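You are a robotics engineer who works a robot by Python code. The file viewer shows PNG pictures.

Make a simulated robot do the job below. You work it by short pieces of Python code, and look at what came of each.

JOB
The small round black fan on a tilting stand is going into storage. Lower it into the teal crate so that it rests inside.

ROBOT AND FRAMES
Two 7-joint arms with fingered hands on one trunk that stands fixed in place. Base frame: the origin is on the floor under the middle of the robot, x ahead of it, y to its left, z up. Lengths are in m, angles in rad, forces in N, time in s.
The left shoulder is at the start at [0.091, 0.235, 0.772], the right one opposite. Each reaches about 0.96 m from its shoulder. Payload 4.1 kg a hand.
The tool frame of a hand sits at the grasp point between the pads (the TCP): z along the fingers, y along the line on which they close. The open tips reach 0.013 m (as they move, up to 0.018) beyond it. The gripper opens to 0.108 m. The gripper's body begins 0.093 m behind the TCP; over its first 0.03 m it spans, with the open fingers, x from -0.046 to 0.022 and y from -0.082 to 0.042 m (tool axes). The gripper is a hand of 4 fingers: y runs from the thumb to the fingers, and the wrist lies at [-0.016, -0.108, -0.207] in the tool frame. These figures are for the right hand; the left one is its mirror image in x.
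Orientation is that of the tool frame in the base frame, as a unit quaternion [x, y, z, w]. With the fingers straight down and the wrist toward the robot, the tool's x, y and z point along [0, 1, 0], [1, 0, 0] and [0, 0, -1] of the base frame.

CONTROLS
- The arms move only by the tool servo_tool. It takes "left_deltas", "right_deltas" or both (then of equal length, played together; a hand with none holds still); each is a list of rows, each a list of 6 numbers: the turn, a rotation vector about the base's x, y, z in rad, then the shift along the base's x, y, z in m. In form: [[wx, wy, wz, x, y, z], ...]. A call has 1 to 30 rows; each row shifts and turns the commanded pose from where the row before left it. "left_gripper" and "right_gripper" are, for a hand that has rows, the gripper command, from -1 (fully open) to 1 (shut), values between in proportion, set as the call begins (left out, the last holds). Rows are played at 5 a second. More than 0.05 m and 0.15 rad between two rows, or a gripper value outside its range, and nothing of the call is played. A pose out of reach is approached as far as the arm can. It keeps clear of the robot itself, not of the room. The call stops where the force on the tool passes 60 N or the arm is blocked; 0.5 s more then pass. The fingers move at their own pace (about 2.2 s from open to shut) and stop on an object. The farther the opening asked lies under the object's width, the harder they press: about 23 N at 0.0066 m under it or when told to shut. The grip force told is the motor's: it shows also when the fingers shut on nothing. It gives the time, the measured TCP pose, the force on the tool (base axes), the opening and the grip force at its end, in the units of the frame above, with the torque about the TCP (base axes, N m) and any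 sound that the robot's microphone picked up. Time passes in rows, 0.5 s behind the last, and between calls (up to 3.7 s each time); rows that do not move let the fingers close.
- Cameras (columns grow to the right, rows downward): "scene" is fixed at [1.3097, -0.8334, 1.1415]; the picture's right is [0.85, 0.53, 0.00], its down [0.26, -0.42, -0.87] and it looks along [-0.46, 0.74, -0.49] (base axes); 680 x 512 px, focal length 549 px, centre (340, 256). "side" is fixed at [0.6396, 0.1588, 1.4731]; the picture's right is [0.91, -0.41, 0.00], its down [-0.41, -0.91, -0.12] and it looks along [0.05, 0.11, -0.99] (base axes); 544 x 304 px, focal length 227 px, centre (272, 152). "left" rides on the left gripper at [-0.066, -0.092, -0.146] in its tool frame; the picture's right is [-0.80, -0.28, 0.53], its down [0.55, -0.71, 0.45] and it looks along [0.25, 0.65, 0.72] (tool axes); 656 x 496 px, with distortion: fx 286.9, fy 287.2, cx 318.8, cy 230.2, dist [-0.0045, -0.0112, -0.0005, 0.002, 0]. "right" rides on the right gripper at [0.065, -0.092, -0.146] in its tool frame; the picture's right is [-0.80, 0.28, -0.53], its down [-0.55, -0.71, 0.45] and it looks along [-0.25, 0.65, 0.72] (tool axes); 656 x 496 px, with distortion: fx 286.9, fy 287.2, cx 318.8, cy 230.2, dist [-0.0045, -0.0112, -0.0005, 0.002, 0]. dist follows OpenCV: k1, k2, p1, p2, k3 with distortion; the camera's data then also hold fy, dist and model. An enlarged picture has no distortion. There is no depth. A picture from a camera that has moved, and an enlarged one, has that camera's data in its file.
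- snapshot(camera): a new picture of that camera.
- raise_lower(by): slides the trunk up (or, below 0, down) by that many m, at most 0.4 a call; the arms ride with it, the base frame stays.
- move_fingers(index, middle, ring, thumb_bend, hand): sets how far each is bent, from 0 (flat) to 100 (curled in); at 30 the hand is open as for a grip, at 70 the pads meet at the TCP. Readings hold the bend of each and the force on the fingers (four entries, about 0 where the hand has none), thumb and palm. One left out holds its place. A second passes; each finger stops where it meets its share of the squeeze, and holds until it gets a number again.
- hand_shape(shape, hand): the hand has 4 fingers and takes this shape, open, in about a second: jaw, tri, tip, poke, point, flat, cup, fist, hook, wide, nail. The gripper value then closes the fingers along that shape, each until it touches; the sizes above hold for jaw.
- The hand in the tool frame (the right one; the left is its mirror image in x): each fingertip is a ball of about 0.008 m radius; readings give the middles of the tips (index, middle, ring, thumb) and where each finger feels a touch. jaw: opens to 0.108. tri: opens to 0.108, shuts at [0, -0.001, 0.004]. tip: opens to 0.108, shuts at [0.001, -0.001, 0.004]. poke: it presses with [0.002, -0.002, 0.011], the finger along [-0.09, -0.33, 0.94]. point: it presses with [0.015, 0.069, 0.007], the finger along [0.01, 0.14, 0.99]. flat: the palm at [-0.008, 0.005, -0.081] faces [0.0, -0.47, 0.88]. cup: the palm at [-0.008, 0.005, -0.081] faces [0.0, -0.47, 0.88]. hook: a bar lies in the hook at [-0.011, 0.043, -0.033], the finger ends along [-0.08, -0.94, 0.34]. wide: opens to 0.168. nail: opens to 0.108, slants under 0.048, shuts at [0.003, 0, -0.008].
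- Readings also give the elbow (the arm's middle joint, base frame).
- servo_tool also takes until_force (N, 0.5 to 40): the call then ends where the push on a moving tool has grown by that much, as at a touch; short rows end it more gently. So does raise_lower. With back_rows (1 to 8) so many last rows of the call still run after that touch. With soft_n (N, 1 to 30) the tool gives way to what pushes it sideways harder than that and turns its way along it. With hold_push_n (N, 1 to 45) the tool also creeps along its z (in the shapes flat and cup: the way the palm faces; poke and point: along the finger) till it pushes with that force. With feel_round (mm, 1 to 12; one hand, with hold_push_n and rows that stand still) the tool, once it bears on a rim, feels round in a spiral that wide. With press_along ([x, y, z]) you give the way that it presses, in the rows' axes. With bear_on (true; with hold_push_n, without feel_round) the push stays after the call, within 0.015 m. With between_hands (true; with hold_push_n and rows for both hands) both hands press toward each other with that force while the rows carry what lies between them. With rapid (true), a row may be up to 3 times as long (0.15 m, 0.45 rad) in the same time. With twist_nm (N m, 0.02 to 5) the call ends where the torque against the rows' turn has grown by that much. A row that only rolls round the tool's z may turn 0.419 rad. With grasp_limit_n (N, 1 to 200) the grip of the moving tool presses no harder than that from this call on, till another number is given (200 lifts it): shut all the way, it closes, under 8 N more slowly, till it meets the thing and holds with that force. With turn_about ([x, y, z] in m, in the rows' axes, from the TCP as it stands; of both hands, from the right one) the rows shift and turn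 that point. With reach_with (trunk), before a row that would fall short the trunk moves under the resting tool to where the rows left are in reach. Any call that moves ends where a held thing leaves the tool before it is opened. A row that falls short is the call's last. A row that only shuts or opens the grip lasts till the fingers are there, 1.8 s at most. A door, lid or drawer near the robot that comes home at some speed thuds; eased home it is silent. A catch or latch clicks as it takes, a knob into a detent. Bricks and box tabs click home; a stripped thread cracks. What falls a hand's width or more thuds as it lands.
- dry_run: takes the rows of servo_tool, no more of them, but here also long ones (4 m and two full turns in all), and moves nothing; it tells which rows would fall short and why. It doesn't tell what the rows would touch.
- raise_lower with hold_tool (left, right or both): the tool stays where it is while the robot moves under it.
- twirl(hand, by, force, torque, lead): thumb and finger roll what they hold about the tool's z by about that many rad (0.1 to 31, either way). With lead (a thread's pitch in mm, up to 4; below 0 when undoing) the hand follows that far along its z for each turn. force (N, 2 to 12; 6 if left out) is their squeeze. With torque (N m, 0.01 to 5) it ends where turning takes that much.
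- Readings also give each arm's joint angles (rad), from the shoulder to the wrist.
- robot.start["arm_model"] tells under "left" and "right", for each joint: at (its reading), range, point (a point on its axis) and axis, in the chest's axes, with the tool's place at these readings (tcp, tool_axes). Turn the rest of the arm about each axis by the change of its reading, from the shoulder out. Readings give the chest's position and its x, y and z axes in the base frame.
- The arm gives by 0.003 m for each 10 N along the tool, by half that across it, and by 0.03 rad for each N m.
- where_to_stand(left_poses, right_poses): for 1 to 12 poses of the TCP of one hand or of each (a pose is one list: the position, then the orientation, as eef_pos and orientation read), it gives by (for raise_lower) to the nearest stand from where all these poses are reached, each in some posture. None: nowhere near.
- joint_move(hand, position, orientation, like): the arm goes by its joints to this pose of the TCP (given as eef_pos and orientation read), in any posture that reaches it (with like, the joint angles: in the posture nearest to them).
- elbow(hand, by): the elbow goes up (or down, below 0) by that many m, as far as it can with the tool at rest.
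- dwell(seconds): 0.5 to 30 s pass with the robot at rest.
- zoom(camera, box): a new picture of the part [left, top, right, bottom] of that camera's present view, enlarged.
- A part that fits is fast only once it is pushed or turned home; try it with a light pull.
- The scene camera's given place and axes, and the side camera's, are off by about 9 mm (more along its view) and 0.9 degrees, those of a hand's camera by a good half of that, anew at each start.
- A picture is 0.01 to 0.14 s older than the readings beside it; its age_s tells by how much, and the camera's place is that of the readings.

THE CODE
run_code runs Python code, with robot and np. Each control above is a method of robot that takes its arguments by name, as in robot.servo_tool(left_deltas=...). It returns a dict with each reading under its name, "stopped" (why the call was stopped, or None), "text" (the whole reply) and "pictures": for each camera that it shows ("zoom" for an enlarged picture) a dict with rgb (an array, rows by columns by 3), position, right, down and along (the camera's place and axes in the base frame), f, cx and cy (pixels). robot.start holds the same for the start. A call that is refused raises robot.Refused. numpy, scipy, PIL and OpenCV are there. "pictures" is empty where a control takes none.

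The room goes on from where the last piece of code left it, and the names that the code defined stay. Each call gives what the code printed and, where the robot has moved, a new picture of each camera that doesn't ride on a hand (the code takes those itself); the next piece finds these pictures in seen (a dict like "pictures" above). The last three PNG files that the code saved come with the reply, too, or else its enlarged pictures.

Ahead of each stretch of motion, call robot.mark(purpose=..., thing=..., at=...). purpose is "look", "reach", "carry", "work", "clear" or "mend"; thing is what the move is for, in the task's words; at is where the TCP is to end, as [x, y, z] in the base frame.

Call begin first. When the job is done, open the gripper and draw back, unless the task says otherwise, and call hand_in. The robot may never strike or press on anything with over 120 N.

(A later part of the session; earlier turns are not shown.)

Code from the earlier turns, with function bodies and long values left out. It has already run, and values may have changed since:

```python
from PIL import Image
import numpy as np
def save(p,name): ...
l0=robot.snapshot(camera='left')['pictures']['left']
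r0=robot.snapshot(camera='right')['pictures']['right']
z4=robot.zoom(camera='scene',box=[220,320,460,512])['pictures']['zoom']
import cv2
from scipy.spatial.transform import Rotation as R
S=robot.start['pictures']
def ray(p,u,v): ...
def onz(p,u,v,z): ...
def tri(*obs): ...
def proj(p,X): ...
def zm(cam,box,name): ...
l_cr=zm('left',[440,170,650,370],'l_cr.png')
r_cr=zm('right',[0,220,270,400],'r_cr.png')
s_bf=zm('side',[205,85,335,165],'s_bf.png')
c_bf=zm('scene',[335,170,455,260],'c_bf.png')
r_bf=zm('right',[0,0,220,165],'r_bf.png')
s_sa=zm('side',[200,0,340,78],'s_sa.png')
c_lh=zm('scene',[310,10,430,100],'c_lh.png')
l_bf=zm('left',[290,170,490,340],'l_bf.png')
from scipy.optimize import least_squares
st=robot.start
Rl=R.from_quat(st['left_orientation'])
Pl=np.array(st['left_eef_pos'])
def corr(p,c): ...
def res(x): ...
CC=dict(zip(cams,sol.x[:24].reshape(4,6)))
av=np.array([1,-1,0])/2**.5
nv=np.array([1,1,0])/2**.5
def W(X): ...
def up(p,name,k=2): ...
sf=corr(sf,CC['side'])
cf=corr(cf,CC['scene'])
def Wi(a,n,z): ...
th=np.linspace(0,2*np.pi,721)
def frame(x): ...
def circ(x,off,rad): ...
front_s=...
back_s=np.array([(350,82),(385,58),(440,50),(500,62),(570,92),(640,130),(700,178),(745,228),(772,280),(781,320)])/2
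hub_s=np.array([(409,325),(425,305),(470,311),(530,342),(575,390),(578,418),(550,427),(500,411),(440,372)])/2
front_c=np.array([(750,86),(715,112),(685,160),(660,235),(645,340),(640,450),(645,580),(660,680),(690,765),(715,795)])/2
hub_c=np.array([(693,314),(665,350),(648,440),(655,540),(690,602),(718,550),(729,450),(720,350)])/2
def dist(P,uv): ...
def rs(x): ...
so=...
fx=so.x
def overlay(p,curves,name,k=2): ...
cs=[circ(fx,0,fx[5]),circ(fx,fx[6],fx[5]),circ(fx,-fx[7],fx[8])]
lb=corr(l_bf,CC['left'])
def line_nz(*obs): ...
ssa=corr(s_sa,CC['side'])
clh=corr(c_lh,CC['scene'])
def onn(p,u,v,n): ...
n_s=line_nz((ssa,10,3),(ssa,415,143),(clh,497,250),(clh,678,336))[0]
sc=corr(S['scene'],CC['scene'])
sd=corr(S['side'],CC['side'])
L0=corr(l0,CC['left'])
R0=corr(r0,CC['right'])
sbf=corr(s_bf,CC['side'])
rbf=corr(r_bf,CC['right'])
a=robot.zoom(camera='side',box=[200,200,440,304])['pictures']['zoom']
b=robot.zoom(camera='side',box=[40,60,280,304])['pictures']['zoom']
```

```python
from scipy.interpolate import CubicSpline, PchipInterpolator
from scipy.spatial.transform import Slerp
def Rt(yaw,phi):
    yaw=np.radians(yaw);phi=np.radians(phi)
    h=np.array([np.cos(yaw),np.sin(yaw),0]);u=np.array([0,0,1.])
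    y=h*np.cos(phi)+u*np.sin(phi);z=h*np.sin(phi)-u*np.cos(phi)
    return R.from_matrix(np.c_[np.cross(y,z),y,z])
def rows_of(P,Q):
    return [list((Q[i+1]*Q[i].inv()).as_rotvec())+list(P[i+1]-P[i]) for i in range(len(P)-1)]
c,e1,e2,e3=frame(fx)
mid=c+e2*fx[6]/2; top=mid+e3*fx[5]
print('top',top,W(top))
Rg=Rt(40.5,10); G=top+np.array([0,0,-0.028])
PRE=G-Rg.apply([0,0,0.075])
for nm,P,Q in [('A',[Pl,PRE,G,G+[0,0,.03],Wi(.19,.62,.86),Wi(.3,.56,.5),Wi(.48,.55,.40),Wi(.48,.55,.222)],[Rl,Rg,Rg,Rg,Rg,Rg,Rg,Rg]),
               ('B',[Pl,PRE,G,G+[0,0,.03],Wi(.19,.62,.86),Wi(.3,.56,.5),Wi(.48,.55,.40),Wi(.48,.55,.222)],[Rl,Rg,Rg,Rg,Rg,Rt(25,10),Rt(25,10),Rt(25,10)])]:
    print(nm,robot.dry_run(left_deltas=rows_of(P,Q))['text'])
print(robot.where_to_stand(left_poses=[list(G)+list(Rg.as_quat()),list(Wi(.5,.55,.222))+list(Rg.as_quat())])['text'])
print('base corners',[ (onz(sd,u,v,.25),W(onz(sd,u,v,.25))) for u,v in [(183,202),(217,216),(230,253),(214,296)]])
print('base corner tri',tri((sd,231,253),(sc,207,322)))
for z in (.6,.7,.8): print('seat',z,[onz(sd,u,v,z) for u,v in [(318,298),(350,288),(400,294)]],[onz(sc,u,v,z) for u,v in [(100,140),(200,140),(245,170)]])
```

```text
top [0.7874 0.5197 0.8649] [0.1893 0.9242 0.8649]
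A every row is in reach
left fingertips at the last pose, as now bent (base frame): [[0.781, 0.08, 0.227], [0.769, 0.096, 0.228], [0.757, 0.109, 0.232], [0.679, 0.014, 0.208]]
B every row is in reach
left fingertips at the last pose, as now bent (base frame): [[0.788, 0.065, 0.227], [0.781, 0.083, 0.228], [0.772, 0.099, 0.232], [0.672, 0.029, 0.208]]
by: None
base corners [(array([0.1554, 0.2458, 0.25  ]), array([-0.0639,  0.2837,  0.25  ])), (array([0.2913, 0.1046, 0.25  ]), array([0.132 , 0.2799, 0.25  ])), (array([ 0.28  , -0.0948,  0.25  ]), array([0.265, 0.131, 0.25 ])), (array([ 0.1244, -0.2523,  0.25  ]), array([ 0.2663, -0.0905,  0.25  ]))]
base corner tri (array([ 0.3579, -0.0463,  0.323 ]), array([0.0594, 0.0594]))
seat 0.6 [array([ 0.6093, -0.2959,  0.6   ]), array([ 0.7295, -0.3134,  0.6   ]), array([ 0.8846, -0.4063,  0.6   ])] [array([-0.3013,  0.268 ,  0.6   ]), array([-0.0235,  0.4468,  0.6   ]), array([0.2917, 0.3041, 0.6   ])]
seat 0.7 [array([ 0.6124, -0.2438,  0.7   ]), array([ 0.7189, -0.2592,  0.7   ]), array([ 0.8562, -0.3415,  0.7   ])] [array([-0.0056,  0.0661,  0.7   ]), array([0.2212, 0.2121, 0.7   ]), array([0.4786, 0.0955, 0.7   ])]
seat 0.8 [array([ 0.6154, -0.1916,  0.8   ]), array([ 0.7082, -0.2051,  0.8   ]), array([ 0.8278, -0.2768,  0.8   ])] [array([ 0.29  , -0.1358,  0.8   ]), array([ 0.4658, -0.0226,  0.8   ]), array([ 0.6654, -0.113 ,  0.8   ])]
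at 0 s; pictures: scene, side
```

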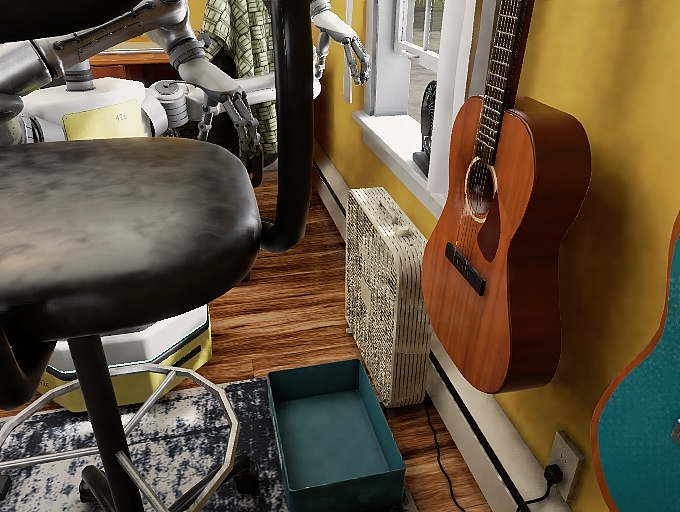

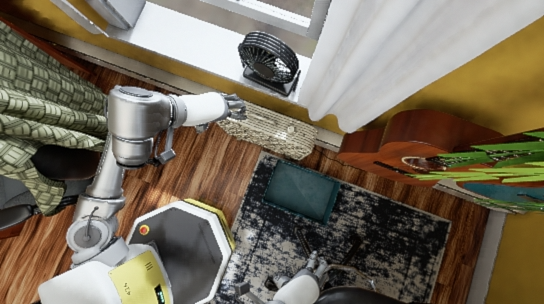

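```python
def pose(p,r): return list(p)+list(r.as_quat())
print('G',robot.where_to_stand(left_poses=[pose(G,Rg)])['text'])
print('PRE',robot.where_to_stand(left_poses=[pose(PRE,Rg)])['text'])
for a_,yaw in [(.48,40.5),(.5,40.5),(.48,30),(.5,30),(.52,30)]:
    print(a_,yaw,robot.where_to_stand(left_poses=[pose(Wi(a_,.55,.222),Rt(yaw,10))])['text'],'|',
      robot.dry_run(left_deltas=rows_of([Pl,PRE,G,G+[0,0,.03],Wi(.19,.62,.86),Wi(.3,.56,.5),Wi(a_,.55,.40),Wi(a_,.55,.215)],[Rl,Rg,Rg,Rg,Rg]+[Rt(yaw,10)]*3))['text'].split('\n')[0])
sh=np.array([0.091,0.235,0.772])
for nm,p,r in [('G',G,Rg),('PRE',PRE,Rg),('place',Wi(.48,.55,.222),Rg),('place30',Wi(.5,.55,.222),Rt(30,10))]:
    w=p+r.apply([.016,-.108,-.207]);print(nm,w,W(w),np.linalg.norm(w-sh))
print(W(np.array(st['right_eef_pos'])))
```

```text
G by: 0.2
PRE by: 0.3
0.48 40.5 by: -0.2 | every row is in reach
0.5 40.5 by: -0.2 | every row is in reach
0.48 30 by: -0.2 | every row is in reach
0.5 30 by: -0.2 | every row is in reach
0.52 30 by: -0.2 | every row is in reach
G [0.6688 0.4394 1.022 ] [0.1621 0.7836 1.022 ] 0.6618783161257398
PRE [0.6588 0.431  1.0958] [0.1611 0.7706 1.0958] 0.6824460703329313
place [ 0.6097 -0.0308  0.4071] [0.4529 0.4094 0.4071] 0.6876388297234508
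place30 [ 0.6112 -0.0219  0.4071] [0.4477 0.4167 0.4071] 0.6854205890556798
[0.4762 0.3662 0.8328]
at 0 s; pictures: scene, side
```

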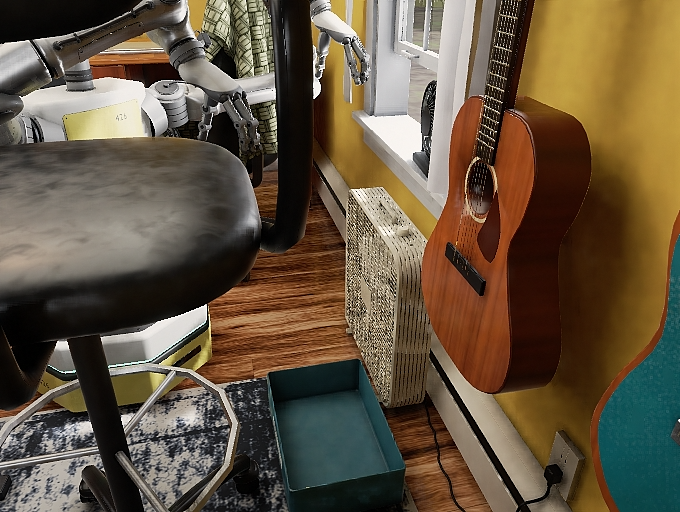

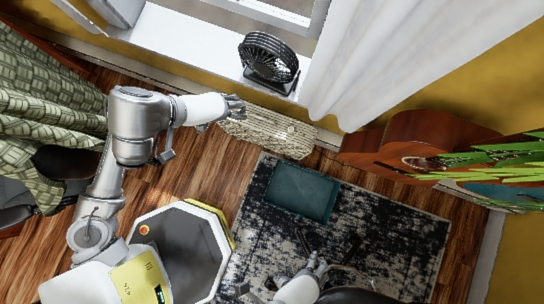

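```python
AM=st['arm_model']['left']
def fk(q,rd=st):
    C=np.array(rd['chest axes']).T; cp=np.array(rd['chest position'])
    Rm=np.eye(3);t=np.zeros(3);js=[]
    for i in range(7):
        p=np.array(AM['point'][i]);ax=np.array(AM['axis'][i]);ax=ax/np.linalg.norm(ax)
        js.append(cp+C@(Rm@p+t))
        Ri=R.from_rotvec(ax*(q[i]-AM['at'][i])).as_matrix()
        t=Rm@(p-Ri@p)+t;Rm=Rm@Ri
    return cp+C@(Rm@np.array(AM['tcp'])+t),R.from_matrix(C@Rm@np.array(AM['tool_axes']).T),np.array(js)
q0=np.array(AM['at']);print(fk(q0)[0],Pl,fk(q0)[1].as_quat())
lo,hi=np.array(AM['range']).T
def ik(p,r,q,rd=st):
    def f(x):
        P,Q,_=fk(x,rd);return np.r_[(P-p)*100,(Q*r.inv()).as_rotvec()*30,(x-q)*.2]
    s=least_squares(f,np.clip(q,lo+1e-3,hi-1e-3),bounds=(lo,hi));return s.x,np.linalg.norm(s.fun[:3])/100,np.linalg.norm(s.fun[3:6])/30
def sim(P,Q,q,rd=st,n=5):
    for i in range(len(P)-1):
        sl=Slerp([0,1],R.concatenate([Q[i],Q[i+1]]))
        for s in np.linspace(0,1,n+1)[1:]:
            q,e,er=ik(P[i]+(P[i+1]-P[i])*s,sl(s),q,rd)
        js=fk(q,rd)[2];print(W(P[i+1]),q.round(2),'err',round(e,4),round(er,3),'elbow',js[3].round(2),'wrist',js[5].round(2))
    return q
for phi in (10,15):
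    Rg_=Rt(40.5,phi)
    sim([Pl,G-Rg_.apply([0,0,.075]),G,G+[0,0,.03],Wi(.19,.62,.86),Wi(.3,.56,.5),Wi(.48,.55,.40),Wi(.48,.55,.222)],[Rl]+[Rg_]*7,q0);print()
```

```text
[0.5787 0.3439 0.878 ] [0.5729 0.353  0.8782] [ 0.7066  0.7075  0.0025 -0.0054]
[0.1882 0.9112 0.9107] [ 1.58  1.   -0.75  1.03  0.73 -1.68  0.81] err 0.0 0.0 elbow [0.4  0.45 0.87] wrist [0.66 0.43 1.1 ]
[0.1893 0.9242 0.8369] [ 1.41  1.03 -0.72  1.16  0.72 -1.63  0.9 ] err 0.0 0.0 elbow [0.39 0.47 0.83] wrist [0.67 0.44 1.02]
[0.1893 0.9242 0.8669] [ 1.49  1.02 -0.73  1.09  0.72 -1.64  0.85] err 0.0 0.0 elbow [0.4  0.46 0.85] wrist [0.67 0.44 1.05]
[0.19 0.62 0.86] [ 1.77  1.33 -1.1   2.19  1.34 -2.01  1.78] err 0.0 0.0 elbow [0.31 0.51 0.93] wrist [0.45 0.22 1.05]
[0.3  0.56 0.5 ] [ 1.3   0.87 -1.54  2.19  0.71 -1.88  2.31] err 0.0 0.0 elbow [0.42 0.43 0.74] wrist [0.49 0.1  0.69]
[0.48 0.55 0.4 ] [ 1.32  0.38 -1.62  1.44  0.69 -1.63  2.19] err 0.0 0.0 elbow [0.46 0.26 0.68] wrist [ 0.61 -0.03  0.59]
[0.48  0.55  0.222] [ 1.1   0.13 -1.8   0.92  0.59 -1.3   2.23] err 0.0 0.0 elbow [0.42 0.2  0.58] wrist [ 0.61 -0.03  0.41]

[0.1877 0.9049 0.9093] [ 1.51  1.04 -0.71  1.19  0.67 -1.68  0.88] err 0.0 0.0 elbow [0.39 0.46 0.86] wrist [0.64 0.42 1.08]
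[0.1893 0.9242 0.8369] [ 1.36  1.06 -0.7   1.26  0.65 -1.6   0.95] err 0.0 0.0 elbow [0.38 0.48 0.81] wrist [0.66 0.43 1.01]
[0.1893 0.9242 0.8669] [ 1.43  1.04 -0.71  1.2   0.66 -1.61  0.9 ] err 0.0 0.0 elbow [0.39 0.47 0.83] wrist [0.66 0.43 1.04]
[0.19 0.62 0.86] [ 1.79  1.33 -1.15  2.24  1.26 -2.01  1.81] err 0.0 0.0 elbow [0.31 0.51 0.94] wrist [0.44 0.21 1.03]
[0.3  0.56 0.5 ] [ 1.32  0.84 -1.61  2.2   0.65 -1.93  2.35] err 0.0 0.0 elbow [0.43 0.42 0.74] wrist [0.48 0.09 0.67]
[0.48 0.55 0.4 ] [ 1.33  0.36 -1.68  1.43  0.64 -1.66  2.24] err 0.0 0.0 elbow [0.46 0.25 0.68] wrist [ 0.6  -0.04  0.57]
[0.48  0.55  0.222] [ 1.1   0.1  -1.86  0.89  0.55 -1.34  2.29] err 0.0 0.0 elbow [0.42 0.19 0.57] wrist [ 0.6  -0.04  0.39]
at 0 s; pictures: none, as the robot has not moved
```

```python
def cur(rd): return np.array(rd['left_eef_pos']),R.from_quat(rd['left_orientation'])
def ease(n): 
    s=np.linspace(0,1,n+1); return .5-.5*np.cos(np.pi*s)
def brief(rd):
    p,r=cur(rd)
    print('t',rd['t'],'stopped',rd['stopped'],'| W',W(p),'F',rd['left_contact_force'],'M',rd['left_moment'],'open',rd['left_opening'],'grip',rd['left_gripper_force'])
    print(' ff',rd['left_finger forces'],'tips',rd['left_fingertips'],'\n q',rd['left_joint angles'],'elbow',rd['left_elbow'],'chest',rd['chest position'],'right',rd['right_eef_pos'],rd['right_contact_force'])
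s=ease(11)
PRE=G-Rg.apply([0,0,0.075])-0.004*nv
P=[Pl+(PRE-Pl)*x+np.array([0,0,0.012*np.sin(np.pi*x)]) for x in s]
sl=Slerp([0,1],R.concatenate([Rl,Rg]));Q=[sl(x) for x in s]
rows=rows_of(P,Q);print(np.linalg.norm(np.array(rows)[:,3:],axis=1).max(),np.linalg.norm(np.array(rows)[:,:3],axis=1).max())
robot.mark(purpose='reach',thing='small round black fan',at=list(G))
rd=robot.servo_tool(left_deltas=rows,left_gripper=-0.48)
brief(rd);print(rd['text'])
l1=robot.snapshot(camera='left')['pictures']['left'];up(l1,'l1.png')
s1=robot.zoom(camera='side',box=[215,10,325,100])['pictures']['zoom'];up(s1,'s1.png')
c1=robot.zoom(camera='scene',box=[375,10,485,130])['pictures']['zoom'];up(c1,'c1.png')
```

```text
0.036534477237603794 0.10320546251740313
t 3.5 stopped None | W [0.1896 0.9055 0.9106] F [-1.1, 0.0, -0.1] M [-0.01, 0.0, 0.01] open 0.0792 grip 0.0
 ff [0.1, 0.0, 0.0, 0.0, 0.1, 0.0] tips [[-0.0084, 0.0486, 0.0046], [0.0098, 0.0486, 0.0046], [0.0269, 0.048, 0.0001], [0.0046, -0.0475, 0.0033]] 
 q [1.635, 1.028, -0.89, 1.054, 0.826, -1.658, 0.869] elbow [0.3898, 0.4468, 0.8872] chest [-0.0041, 0.0077, 0.7583] right [0.5971, -0.0797, 0.8324] [0.3, 0.5, -0.3]
t: 3.5
left_eef_pos: [0.7744, 0.5062, 0.9106]
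left_orientation: [0.419, 0.904, 0.078, 0.036]
left_contact_force: [-1.1, 0.0, -0.1]
left_moment: [-0.01, 0.0, 0.01]
left_opening: 0.0792
left_gripper_force: 0.0
left_shape: jaw
left_bend: [40.0, 40.0, 40.0, 41.0]
left_finger forces: [0.1, 0.0, 0.0, 0.0, 0.1, 0.0]
left_fingertips: [[-0.0084, 0.0486, 0.0046], [0.0098, 0.0486, 0.0046], [0.0269, 0.048, 0.0001], [0.0046, -0.0475, 0.0033]]
left_joint angles: [1.635, 1.028, -0.89, 1.054, 0.826, -1.658, 0.869]
left_elbow: [0.3898, 0.4468, 0.8872]
right_eef_pos: [0.5971, -0.0797, 0.8324]
right_orientation: [0.707, 0.707, 0.001, 0.002]
right_contact_force: [0.3, 0.5, -0.3]
right_moment: [-0.01, -0.02, 0.02]
right_opening: 0.1078
right_gripper_force: 0.1
right_shape: jaw
right_bend: [30.0, 30.0, 30.0, 30.0]
right_finger forces: [0.1, 0.0, 0.0, 0.2, 0.1, 0.0]
right_fingertips: [[0.0094, 0.0605, 0.0035], [-0.01, 0.0617, 0.0042], [-0.0275, 0.0617, -0.0001], [-0.0072, -0.0617, 0.0019]]
right_joint angles: [1.859, 0.979, -1.114, 1.625, -1.696, 1.604, -2.086]
right_elbow: [0.3893, -0.4103, 0.9445]
left joints allow a turn about the tool's z of: [1.047, -0.698]
trunk travel left (down, up): [-0.265, 0.675]
chest position: [-0.0041, 0.0077, 0.7583]
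chest axes: [[1.0, 0.0, 0.0052], [0.0, 0.9999, -0.0107], [-0.0052, 0.0107, 0.9999]]
at 3 s; pictures: scene, side, l1.png, s1.png, c1.png
```

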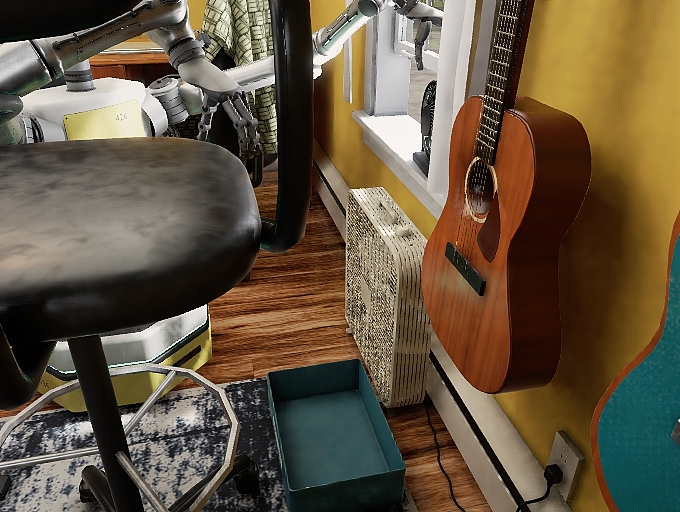

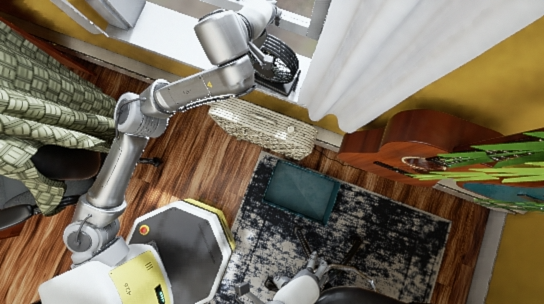

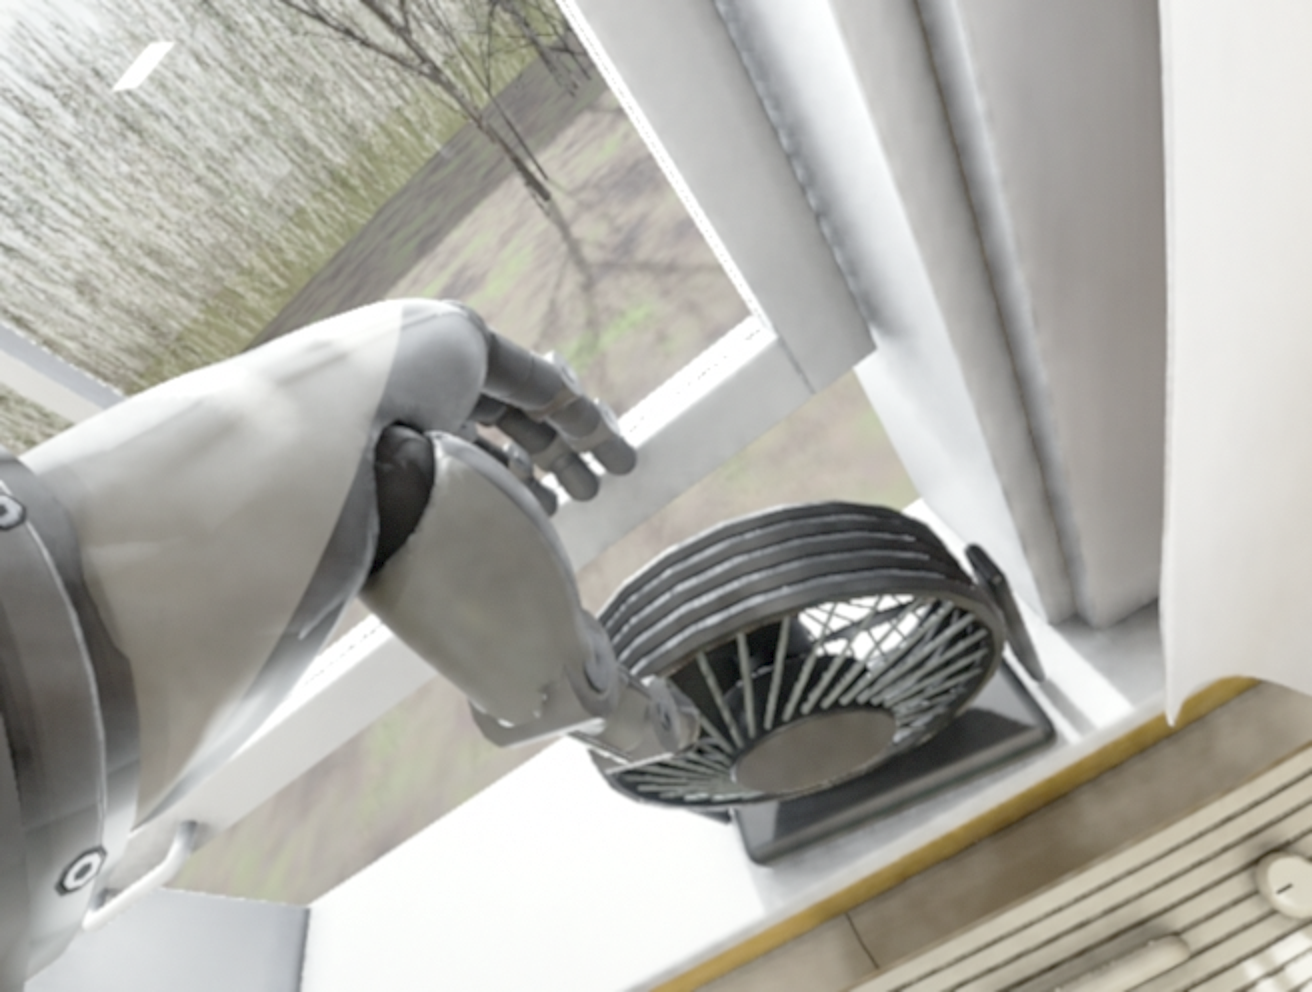

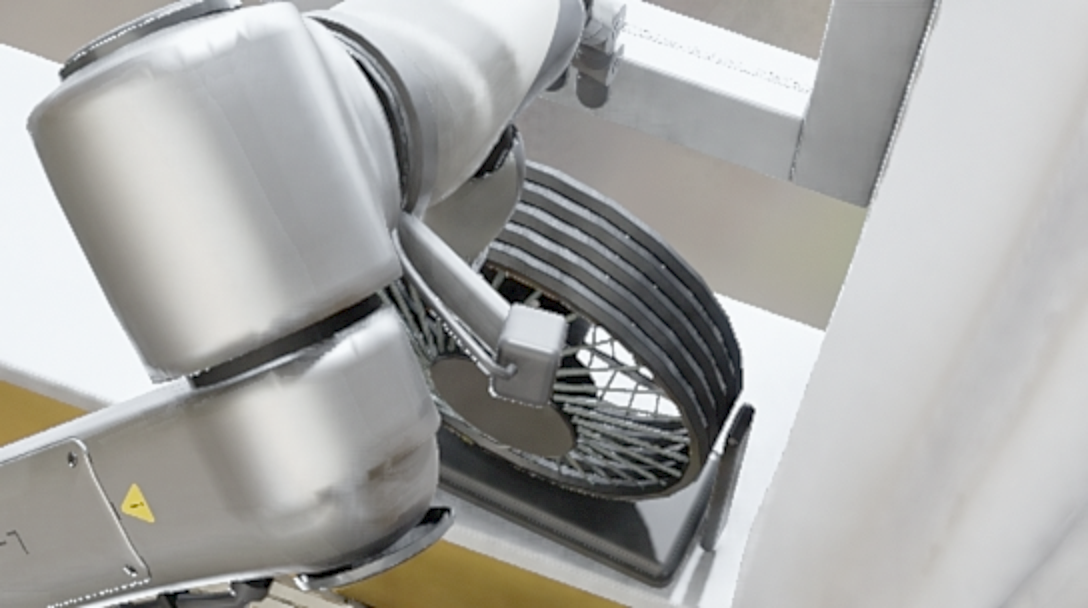

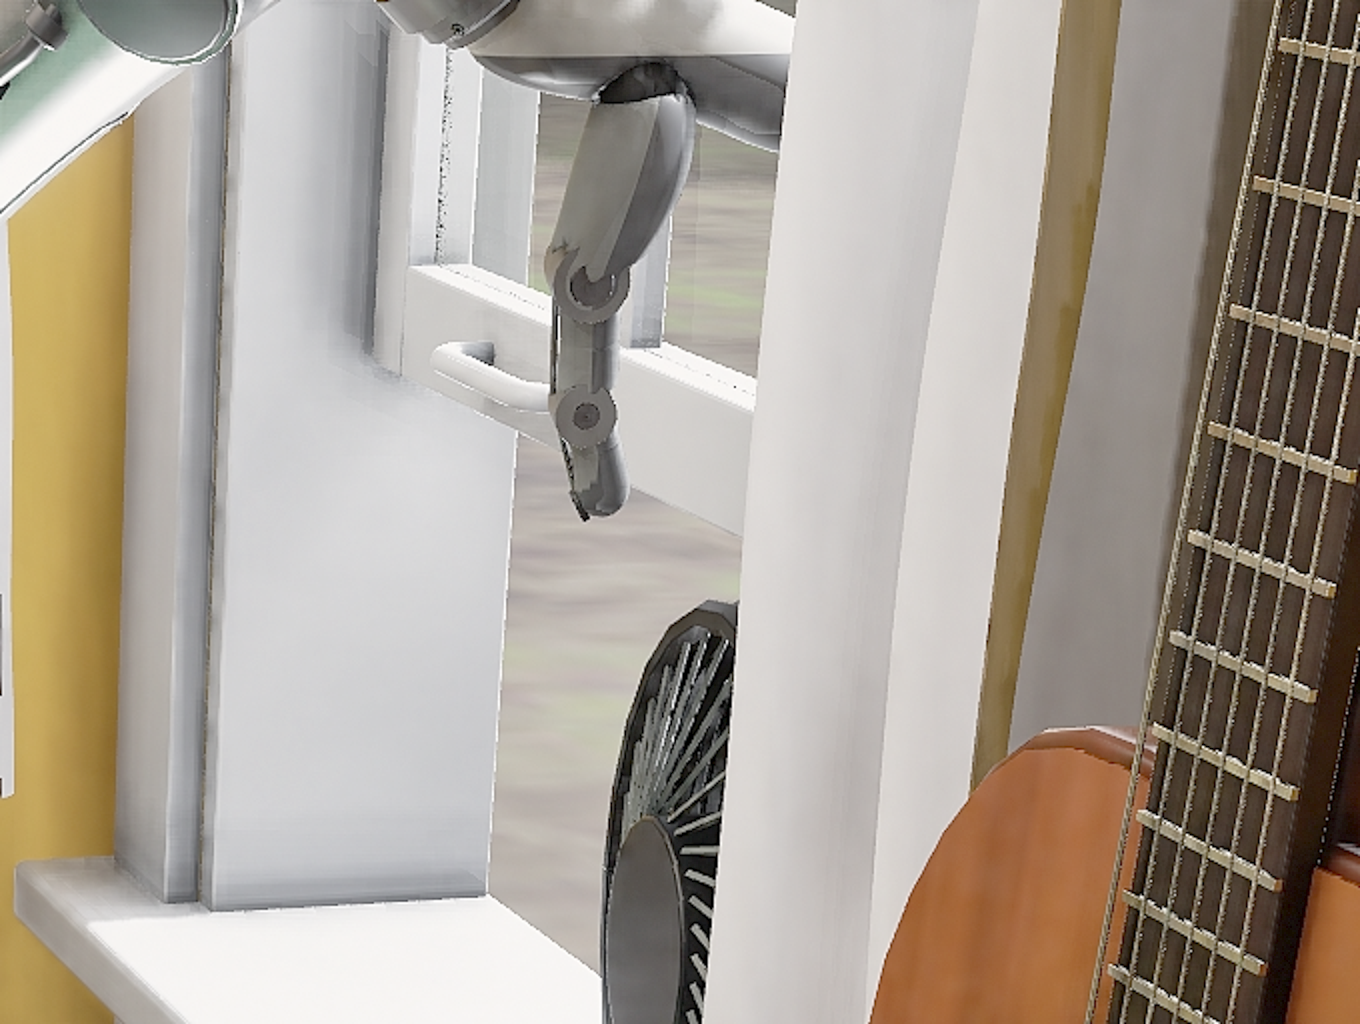

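```python
def corrL(p,rd):
    _,r=cur(rd); T=r*Rl.inv()
    return corr(p,np.r_[T.apply(CC['left'][:3]),T.apply(CC['left'][3:])])
p1,r1=cur(rd);tp=p1+r1.apply(np.array(rd['left_fingertips']))
def ball(cen,p,rad=.008):
    return cen+rad*(np.outer(np.cos(th),p['right'])+np.outer(np.sin(th),p['down']))
aa=np.linspace(-.2,.33,50)
sash=[np.array([Wi(a_,.991,z) for a_ in aa]) for z in(.846,.884)]
L1=corrL(l1,rd);S1=corr(s1,CC['side']);C1=corr(c1,CC['scene'])
for p,nm in[(L1,'o1.png'),(S1,'o2.png'),(C1,'o3.png')]:
    overlay(p,cs+sash+[ball(t,p) for t in tp],nm)
print(W(tp))
```

```text
[[0.202  0.9533 0.9144]
 [0.1839 0.9548 0.9144]
 [0.1667 0.9549 0.9187]
 [0.1812 0.8598 0.8992]]
at 3 s; pictures: o1.png, o2.png, o3.png
```

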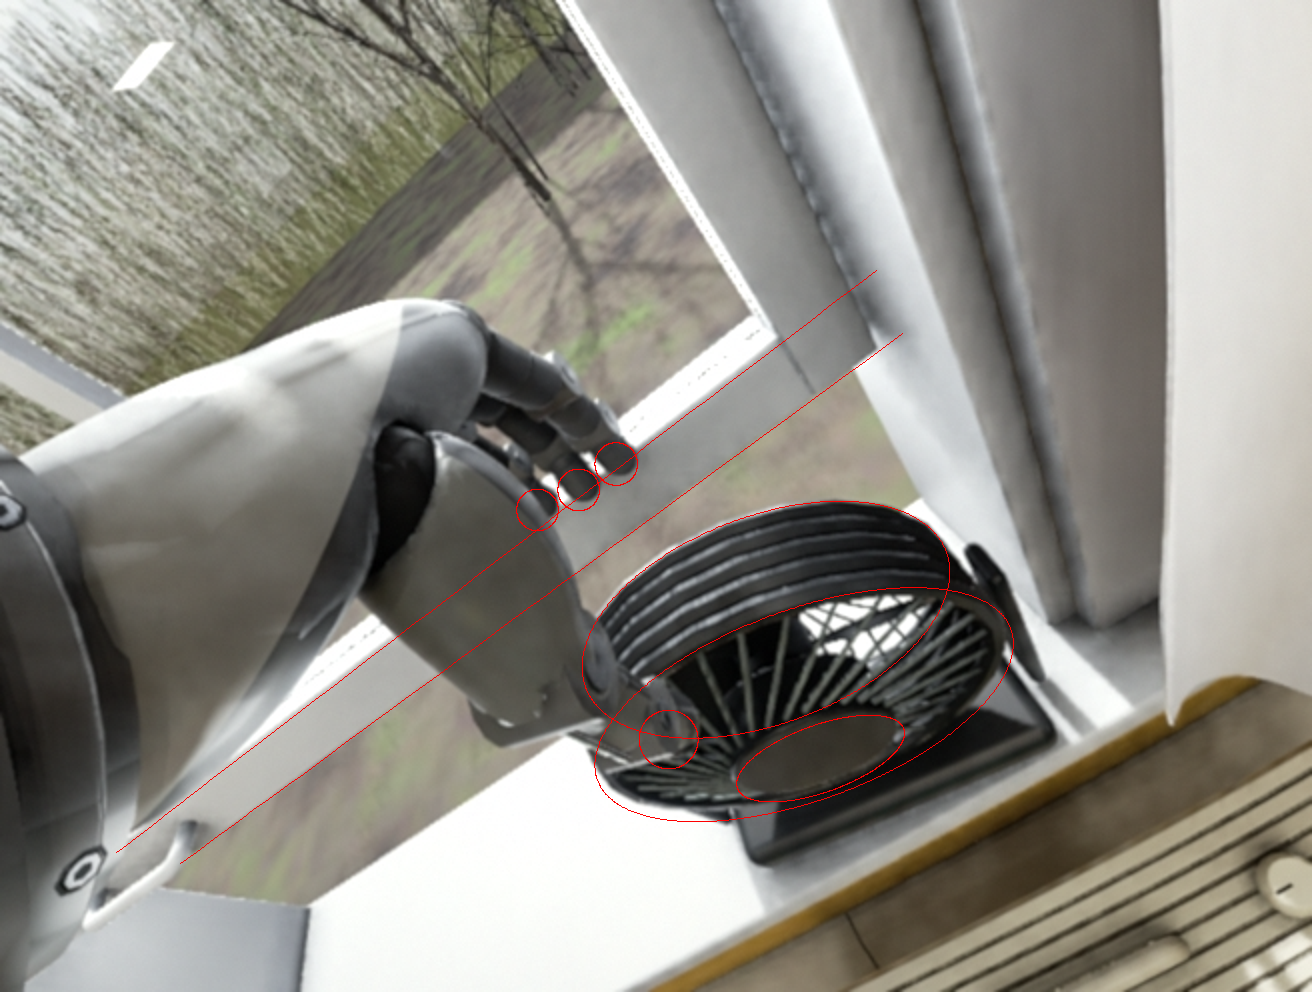

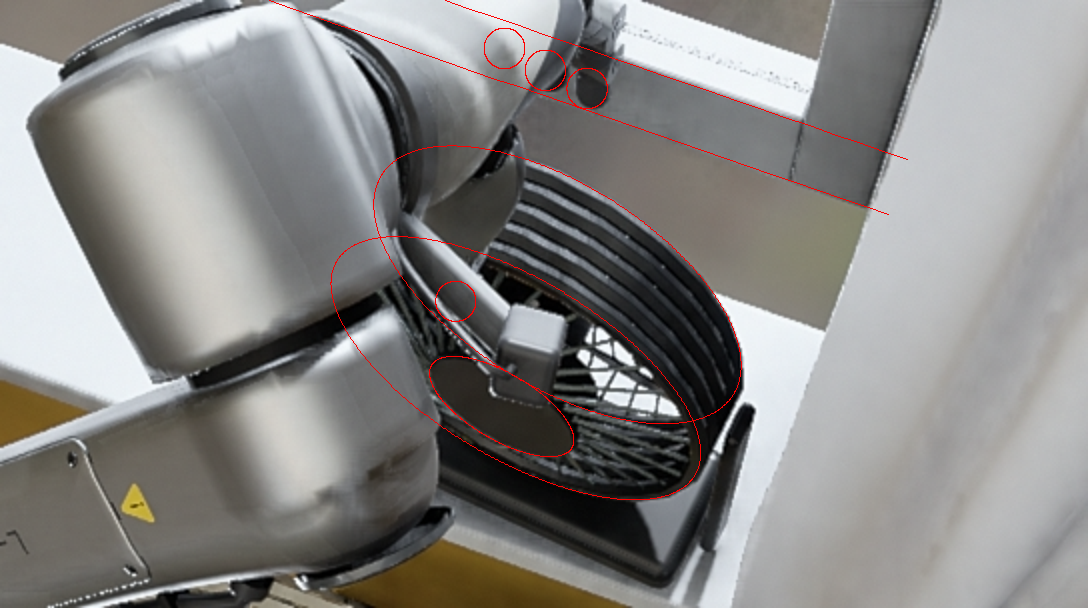

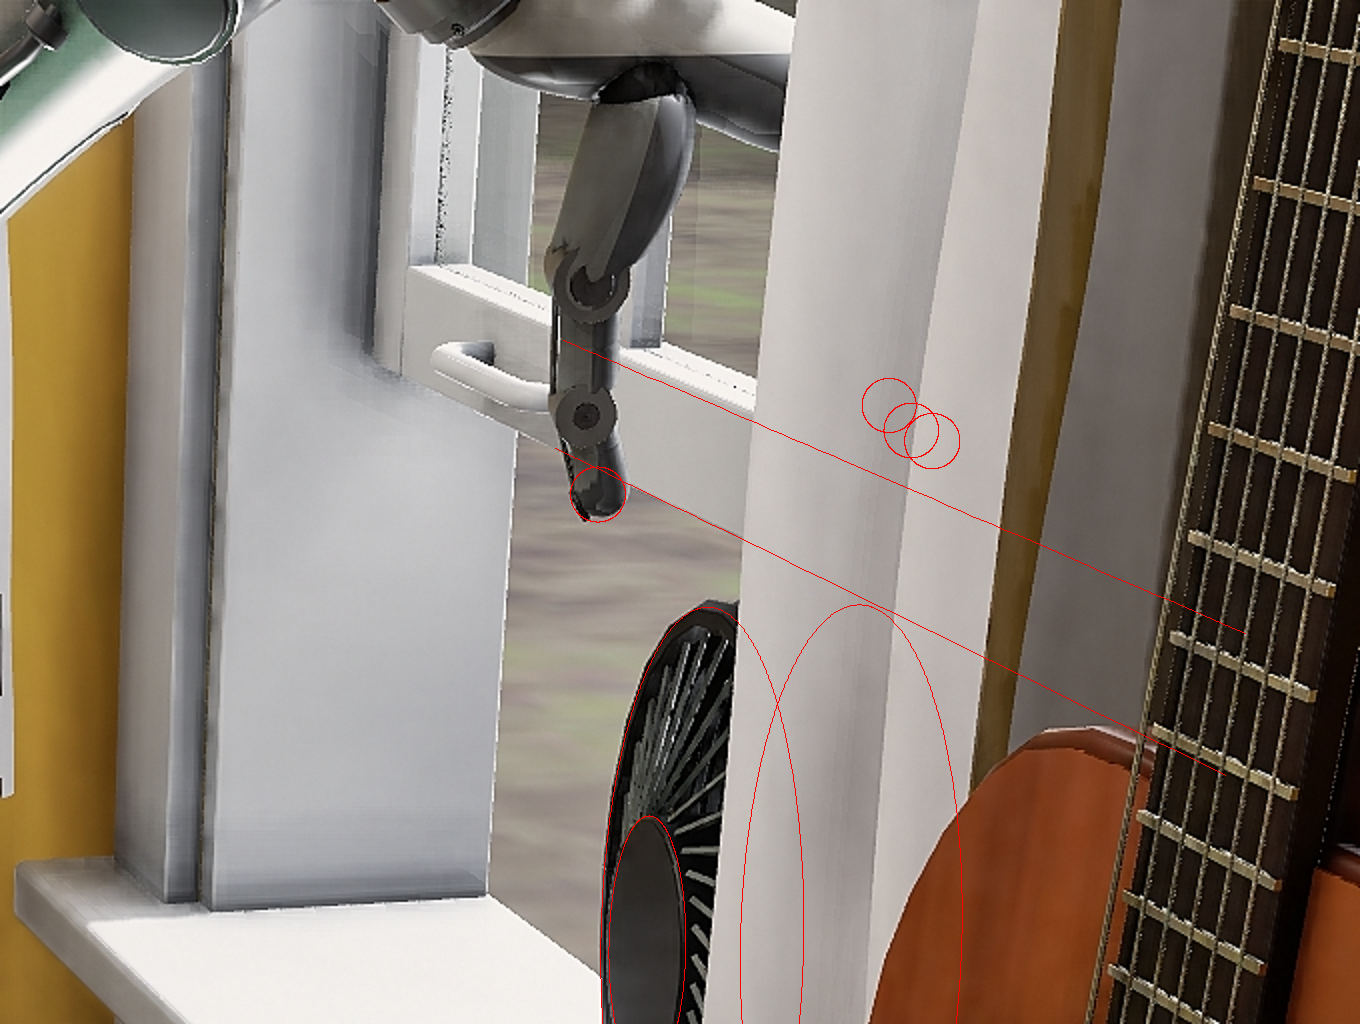

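```python
G=Wi(.192,.920,.837)
p,r=cur(rd);w0=W(p);w1=W(G)
s=ease(7)
P=[Wi(w0[0]+(w1[0]-w0[0])*x,w0[1]+(w1[1]-w0[1])*(1-(1-x)**2),w0[2]+(w1[2]-w0[2])*x) for x in s]
sl=Slerp([0,1],R.concatenate([r,Rg]));Q=[sl(x) for x in s]
robot.mark(purpose='reach',thing='small round black fan',at=list(G))
rd=robot.servo_tool(left_deltas=rows_of(P,Q),until_force=6)
brief(rd)
l2=robot.snapshot(camera='left')['pictures']['left'];up(l2,'l2.png')
c2=robot.zoom(camera='scene',box=[375,40,485,180])['pictures']['zoom'];up(c2,'c2.png',1)
```

```text
t 7.1 stopped None | W [0.1926 0.9204 0.8355] F [0.9, 0.7, 0.2] M [0.02, 0.02, -0.04] open 0.0795 grip 0.0
 ff [0.3, 0.2, 0.2, 0.0, 0.0, 0.1] tips [[-0.0084, 0.0486, 0.0046], [0.0098, 0.0486, 0.0046], [0.0269, 0.048, 0.0001], [0.0046, -0.0475, 0.0033]] 
 q [1.477, 1.065, -0.876, 1.176, 0.808, -1.592, 0.969] elbow [0.3841, 0.4691, 0.8398] chest [-0.0025, 0.0078, 0.7586] right [0.5971, -0.0797, 0.8325] [-0.1, 0.7, -0.9]
at 7 s; pictures: scene, side, l2.png, c2.png
```

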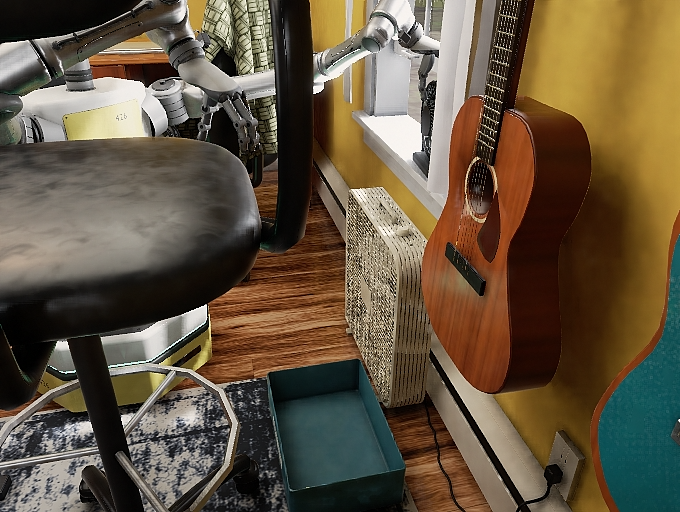

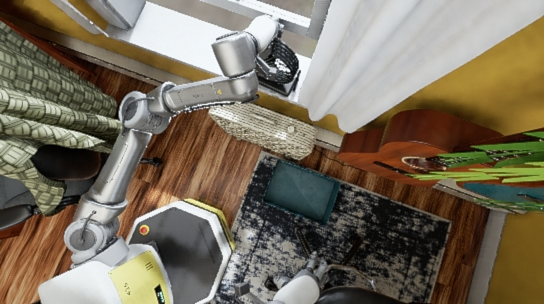

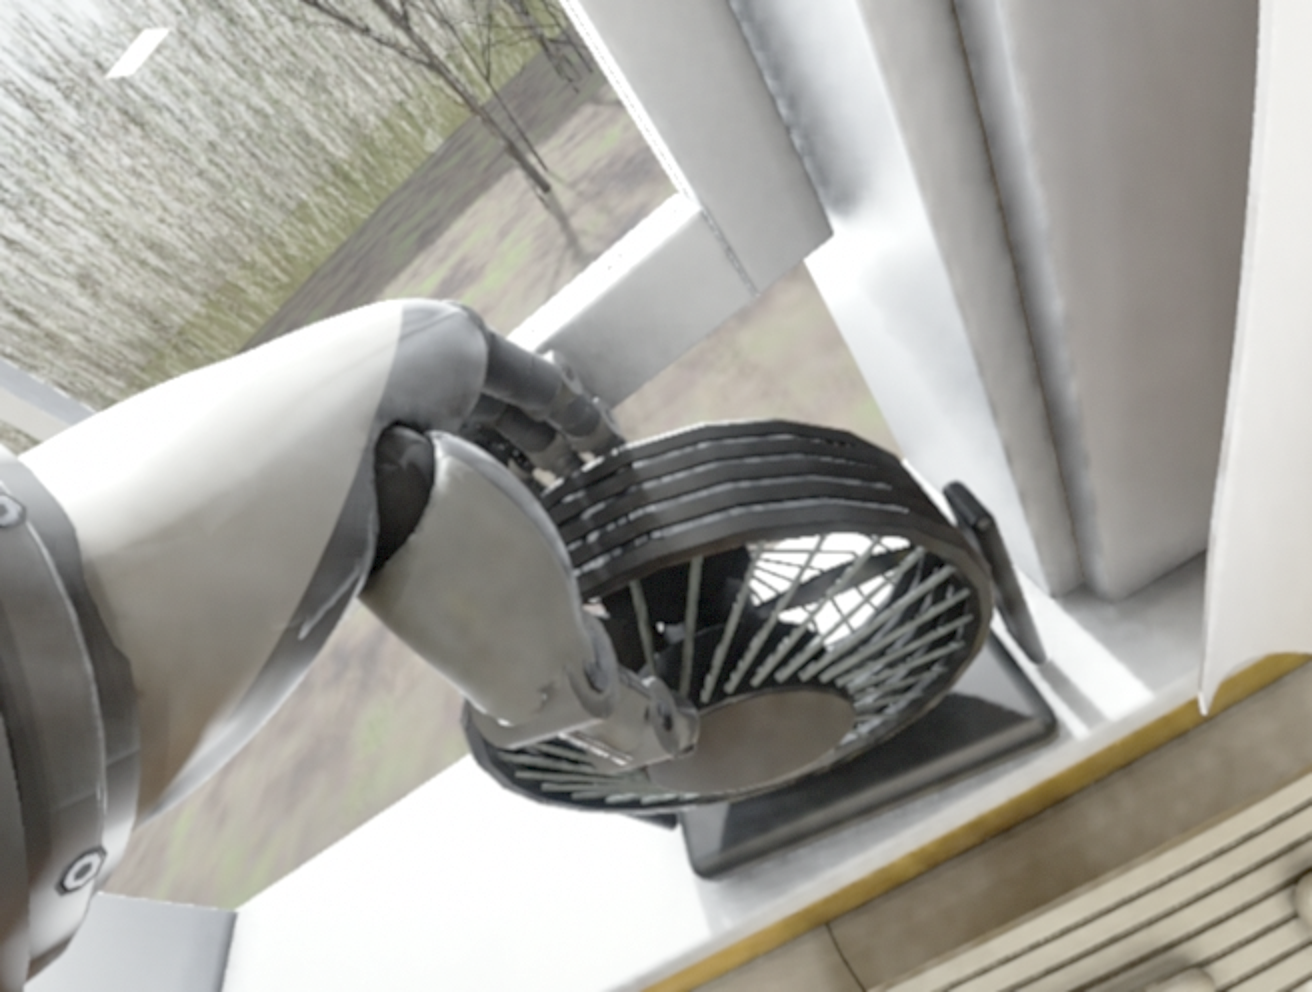

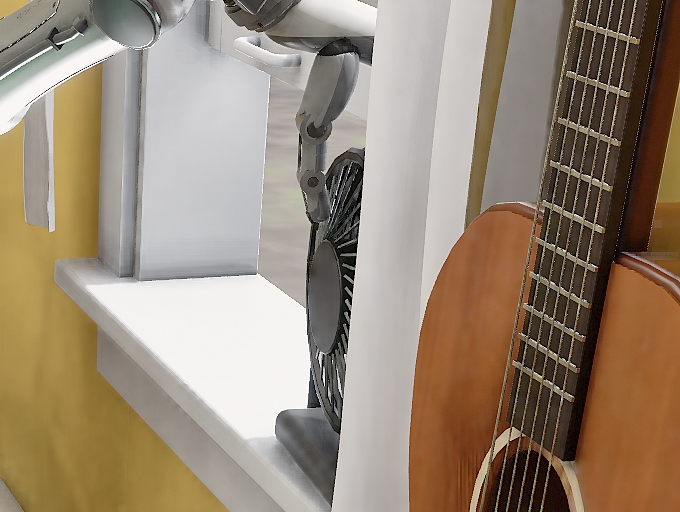

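```python
rd=robot.servo_tool(left_deltas=[[0]*6],left_gripper=1.0)
brief(rd);print(rd['text'])
l3=robot.snapshot(camera='left')['pictures']['left'];up(l3,'l3.png')
c3=robot.zoom(camera='scene',box=[375,40,485,180])['pictures']['zoom'];up(c3,'c3.png',1)
```

```text
t 8.2 stopped None | W [0.1915 0.9204 0.8369] F [-0.6, 0.8, 0.0] M [-0.03, 0.03, 0.04] open 0.0697 grip 23.0
 ff [12.7, 6.3, 3.1, 0.0, 21.0, 0.0] tips [[-0.0087, 0.0431, 0.0037], [0.0102, 0.0437, 0.0043], [0.0273, 0.0451, -0.0004], [0.0058, -0.0439, 0.0028]] 
 q [1.478, 1.063, -0.876, 1.173, 0.808, -1.593, 0.969] elbow [0.3869, 0.4707, 0.8429] chest [-0.0025, 0.0078, 0.7587] right [0.597, -0.0797, 0.8325] [-0.1, -0.7, 0.4]
t: 8.2
left_eef_pos: [0.7862, 0.5154, 0.8369]
left_orientation: [0.416, 0.906, 0.077, 0.036]
left_contact_force: [-0.6, 0.8, 0.0]
left_mean force: [0.42, 0.85, -0.04]
left_moment: [-0.03, 0.03, 0.04]
left_opening: 0.0697
left_gripper_force: 23.0
left_shape: jaw
left_bend: [44.0, 43.0, 43.0, 45.0]
left_finger forces: [12.7, 6.3, 3.1, 0.0, 21.0, 0.0]
left_fingertips: [[-0.0087, 0.0431, 0.0037], [0.0102, 0.0437, 0.0043], [0.0273, 0.0451, -0.0004], [0.0058, -0.0439, 0.0028]]
left_touch: [[-0.0093, 0.0379, 0.0044], [0.0096, 0.0372, 0.0028], [0.0268, 0.0386, -0.0013], [0.0042, -0.0382, 0.0045]]
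left_joint angles: [1.478, 1.063, -0.876, 1.173, 0.808, -1.593, 0.969]
left_elbow: [0.3869, 0.4707, 0.8429]
right_eef_pos: [0.597, -0.0797, 0.8325]
right_orientation: [0.707, 0.707, 0.001, 0.002]
right_contact_force: [-0.1, -0.7, 0.4]
right_mean force: [0.44, 0.05, -0.21]
right_moment: [0.01, -0.02, -0.01]
right_opening: 0.1078
right_gripper_force: 0.1
right_shape: jaw
right_bend: [30.0, 30.0, 30.0, 30.0]
right_finger forces: [0.1, 0.0, 0.1, 0.0, 0.0, 0.1]
right_fingertips: [[0.0094, 0.0605, 0.0035], [-0.01, 0.0617, 0.0042], [-0.0275, 0.0617, -0.0001], [-0.0072, -0.0617, 0.0019]]
right_joint angles: [1.857, 0.979, -1.114, 1.627, -1.698, 1.602, -2.084]
right_elbow: [0.3886, -0.4101, 0.9488]
left joints allow a turn about the tool's z of: [1.222, -0.873]
trunk travel left (down, up): [-0.265, 0.675]
chest position: [-0.0025, 0.0078, 0.7587]
chest axes: [[1.0, 0.0001, 0.0053], [0.0, 0.9999, -0.0108], [-0.0053, 0.0108, 0.9999]]
at 8 s; pictures: scene, side, l3.png, c3.png
```

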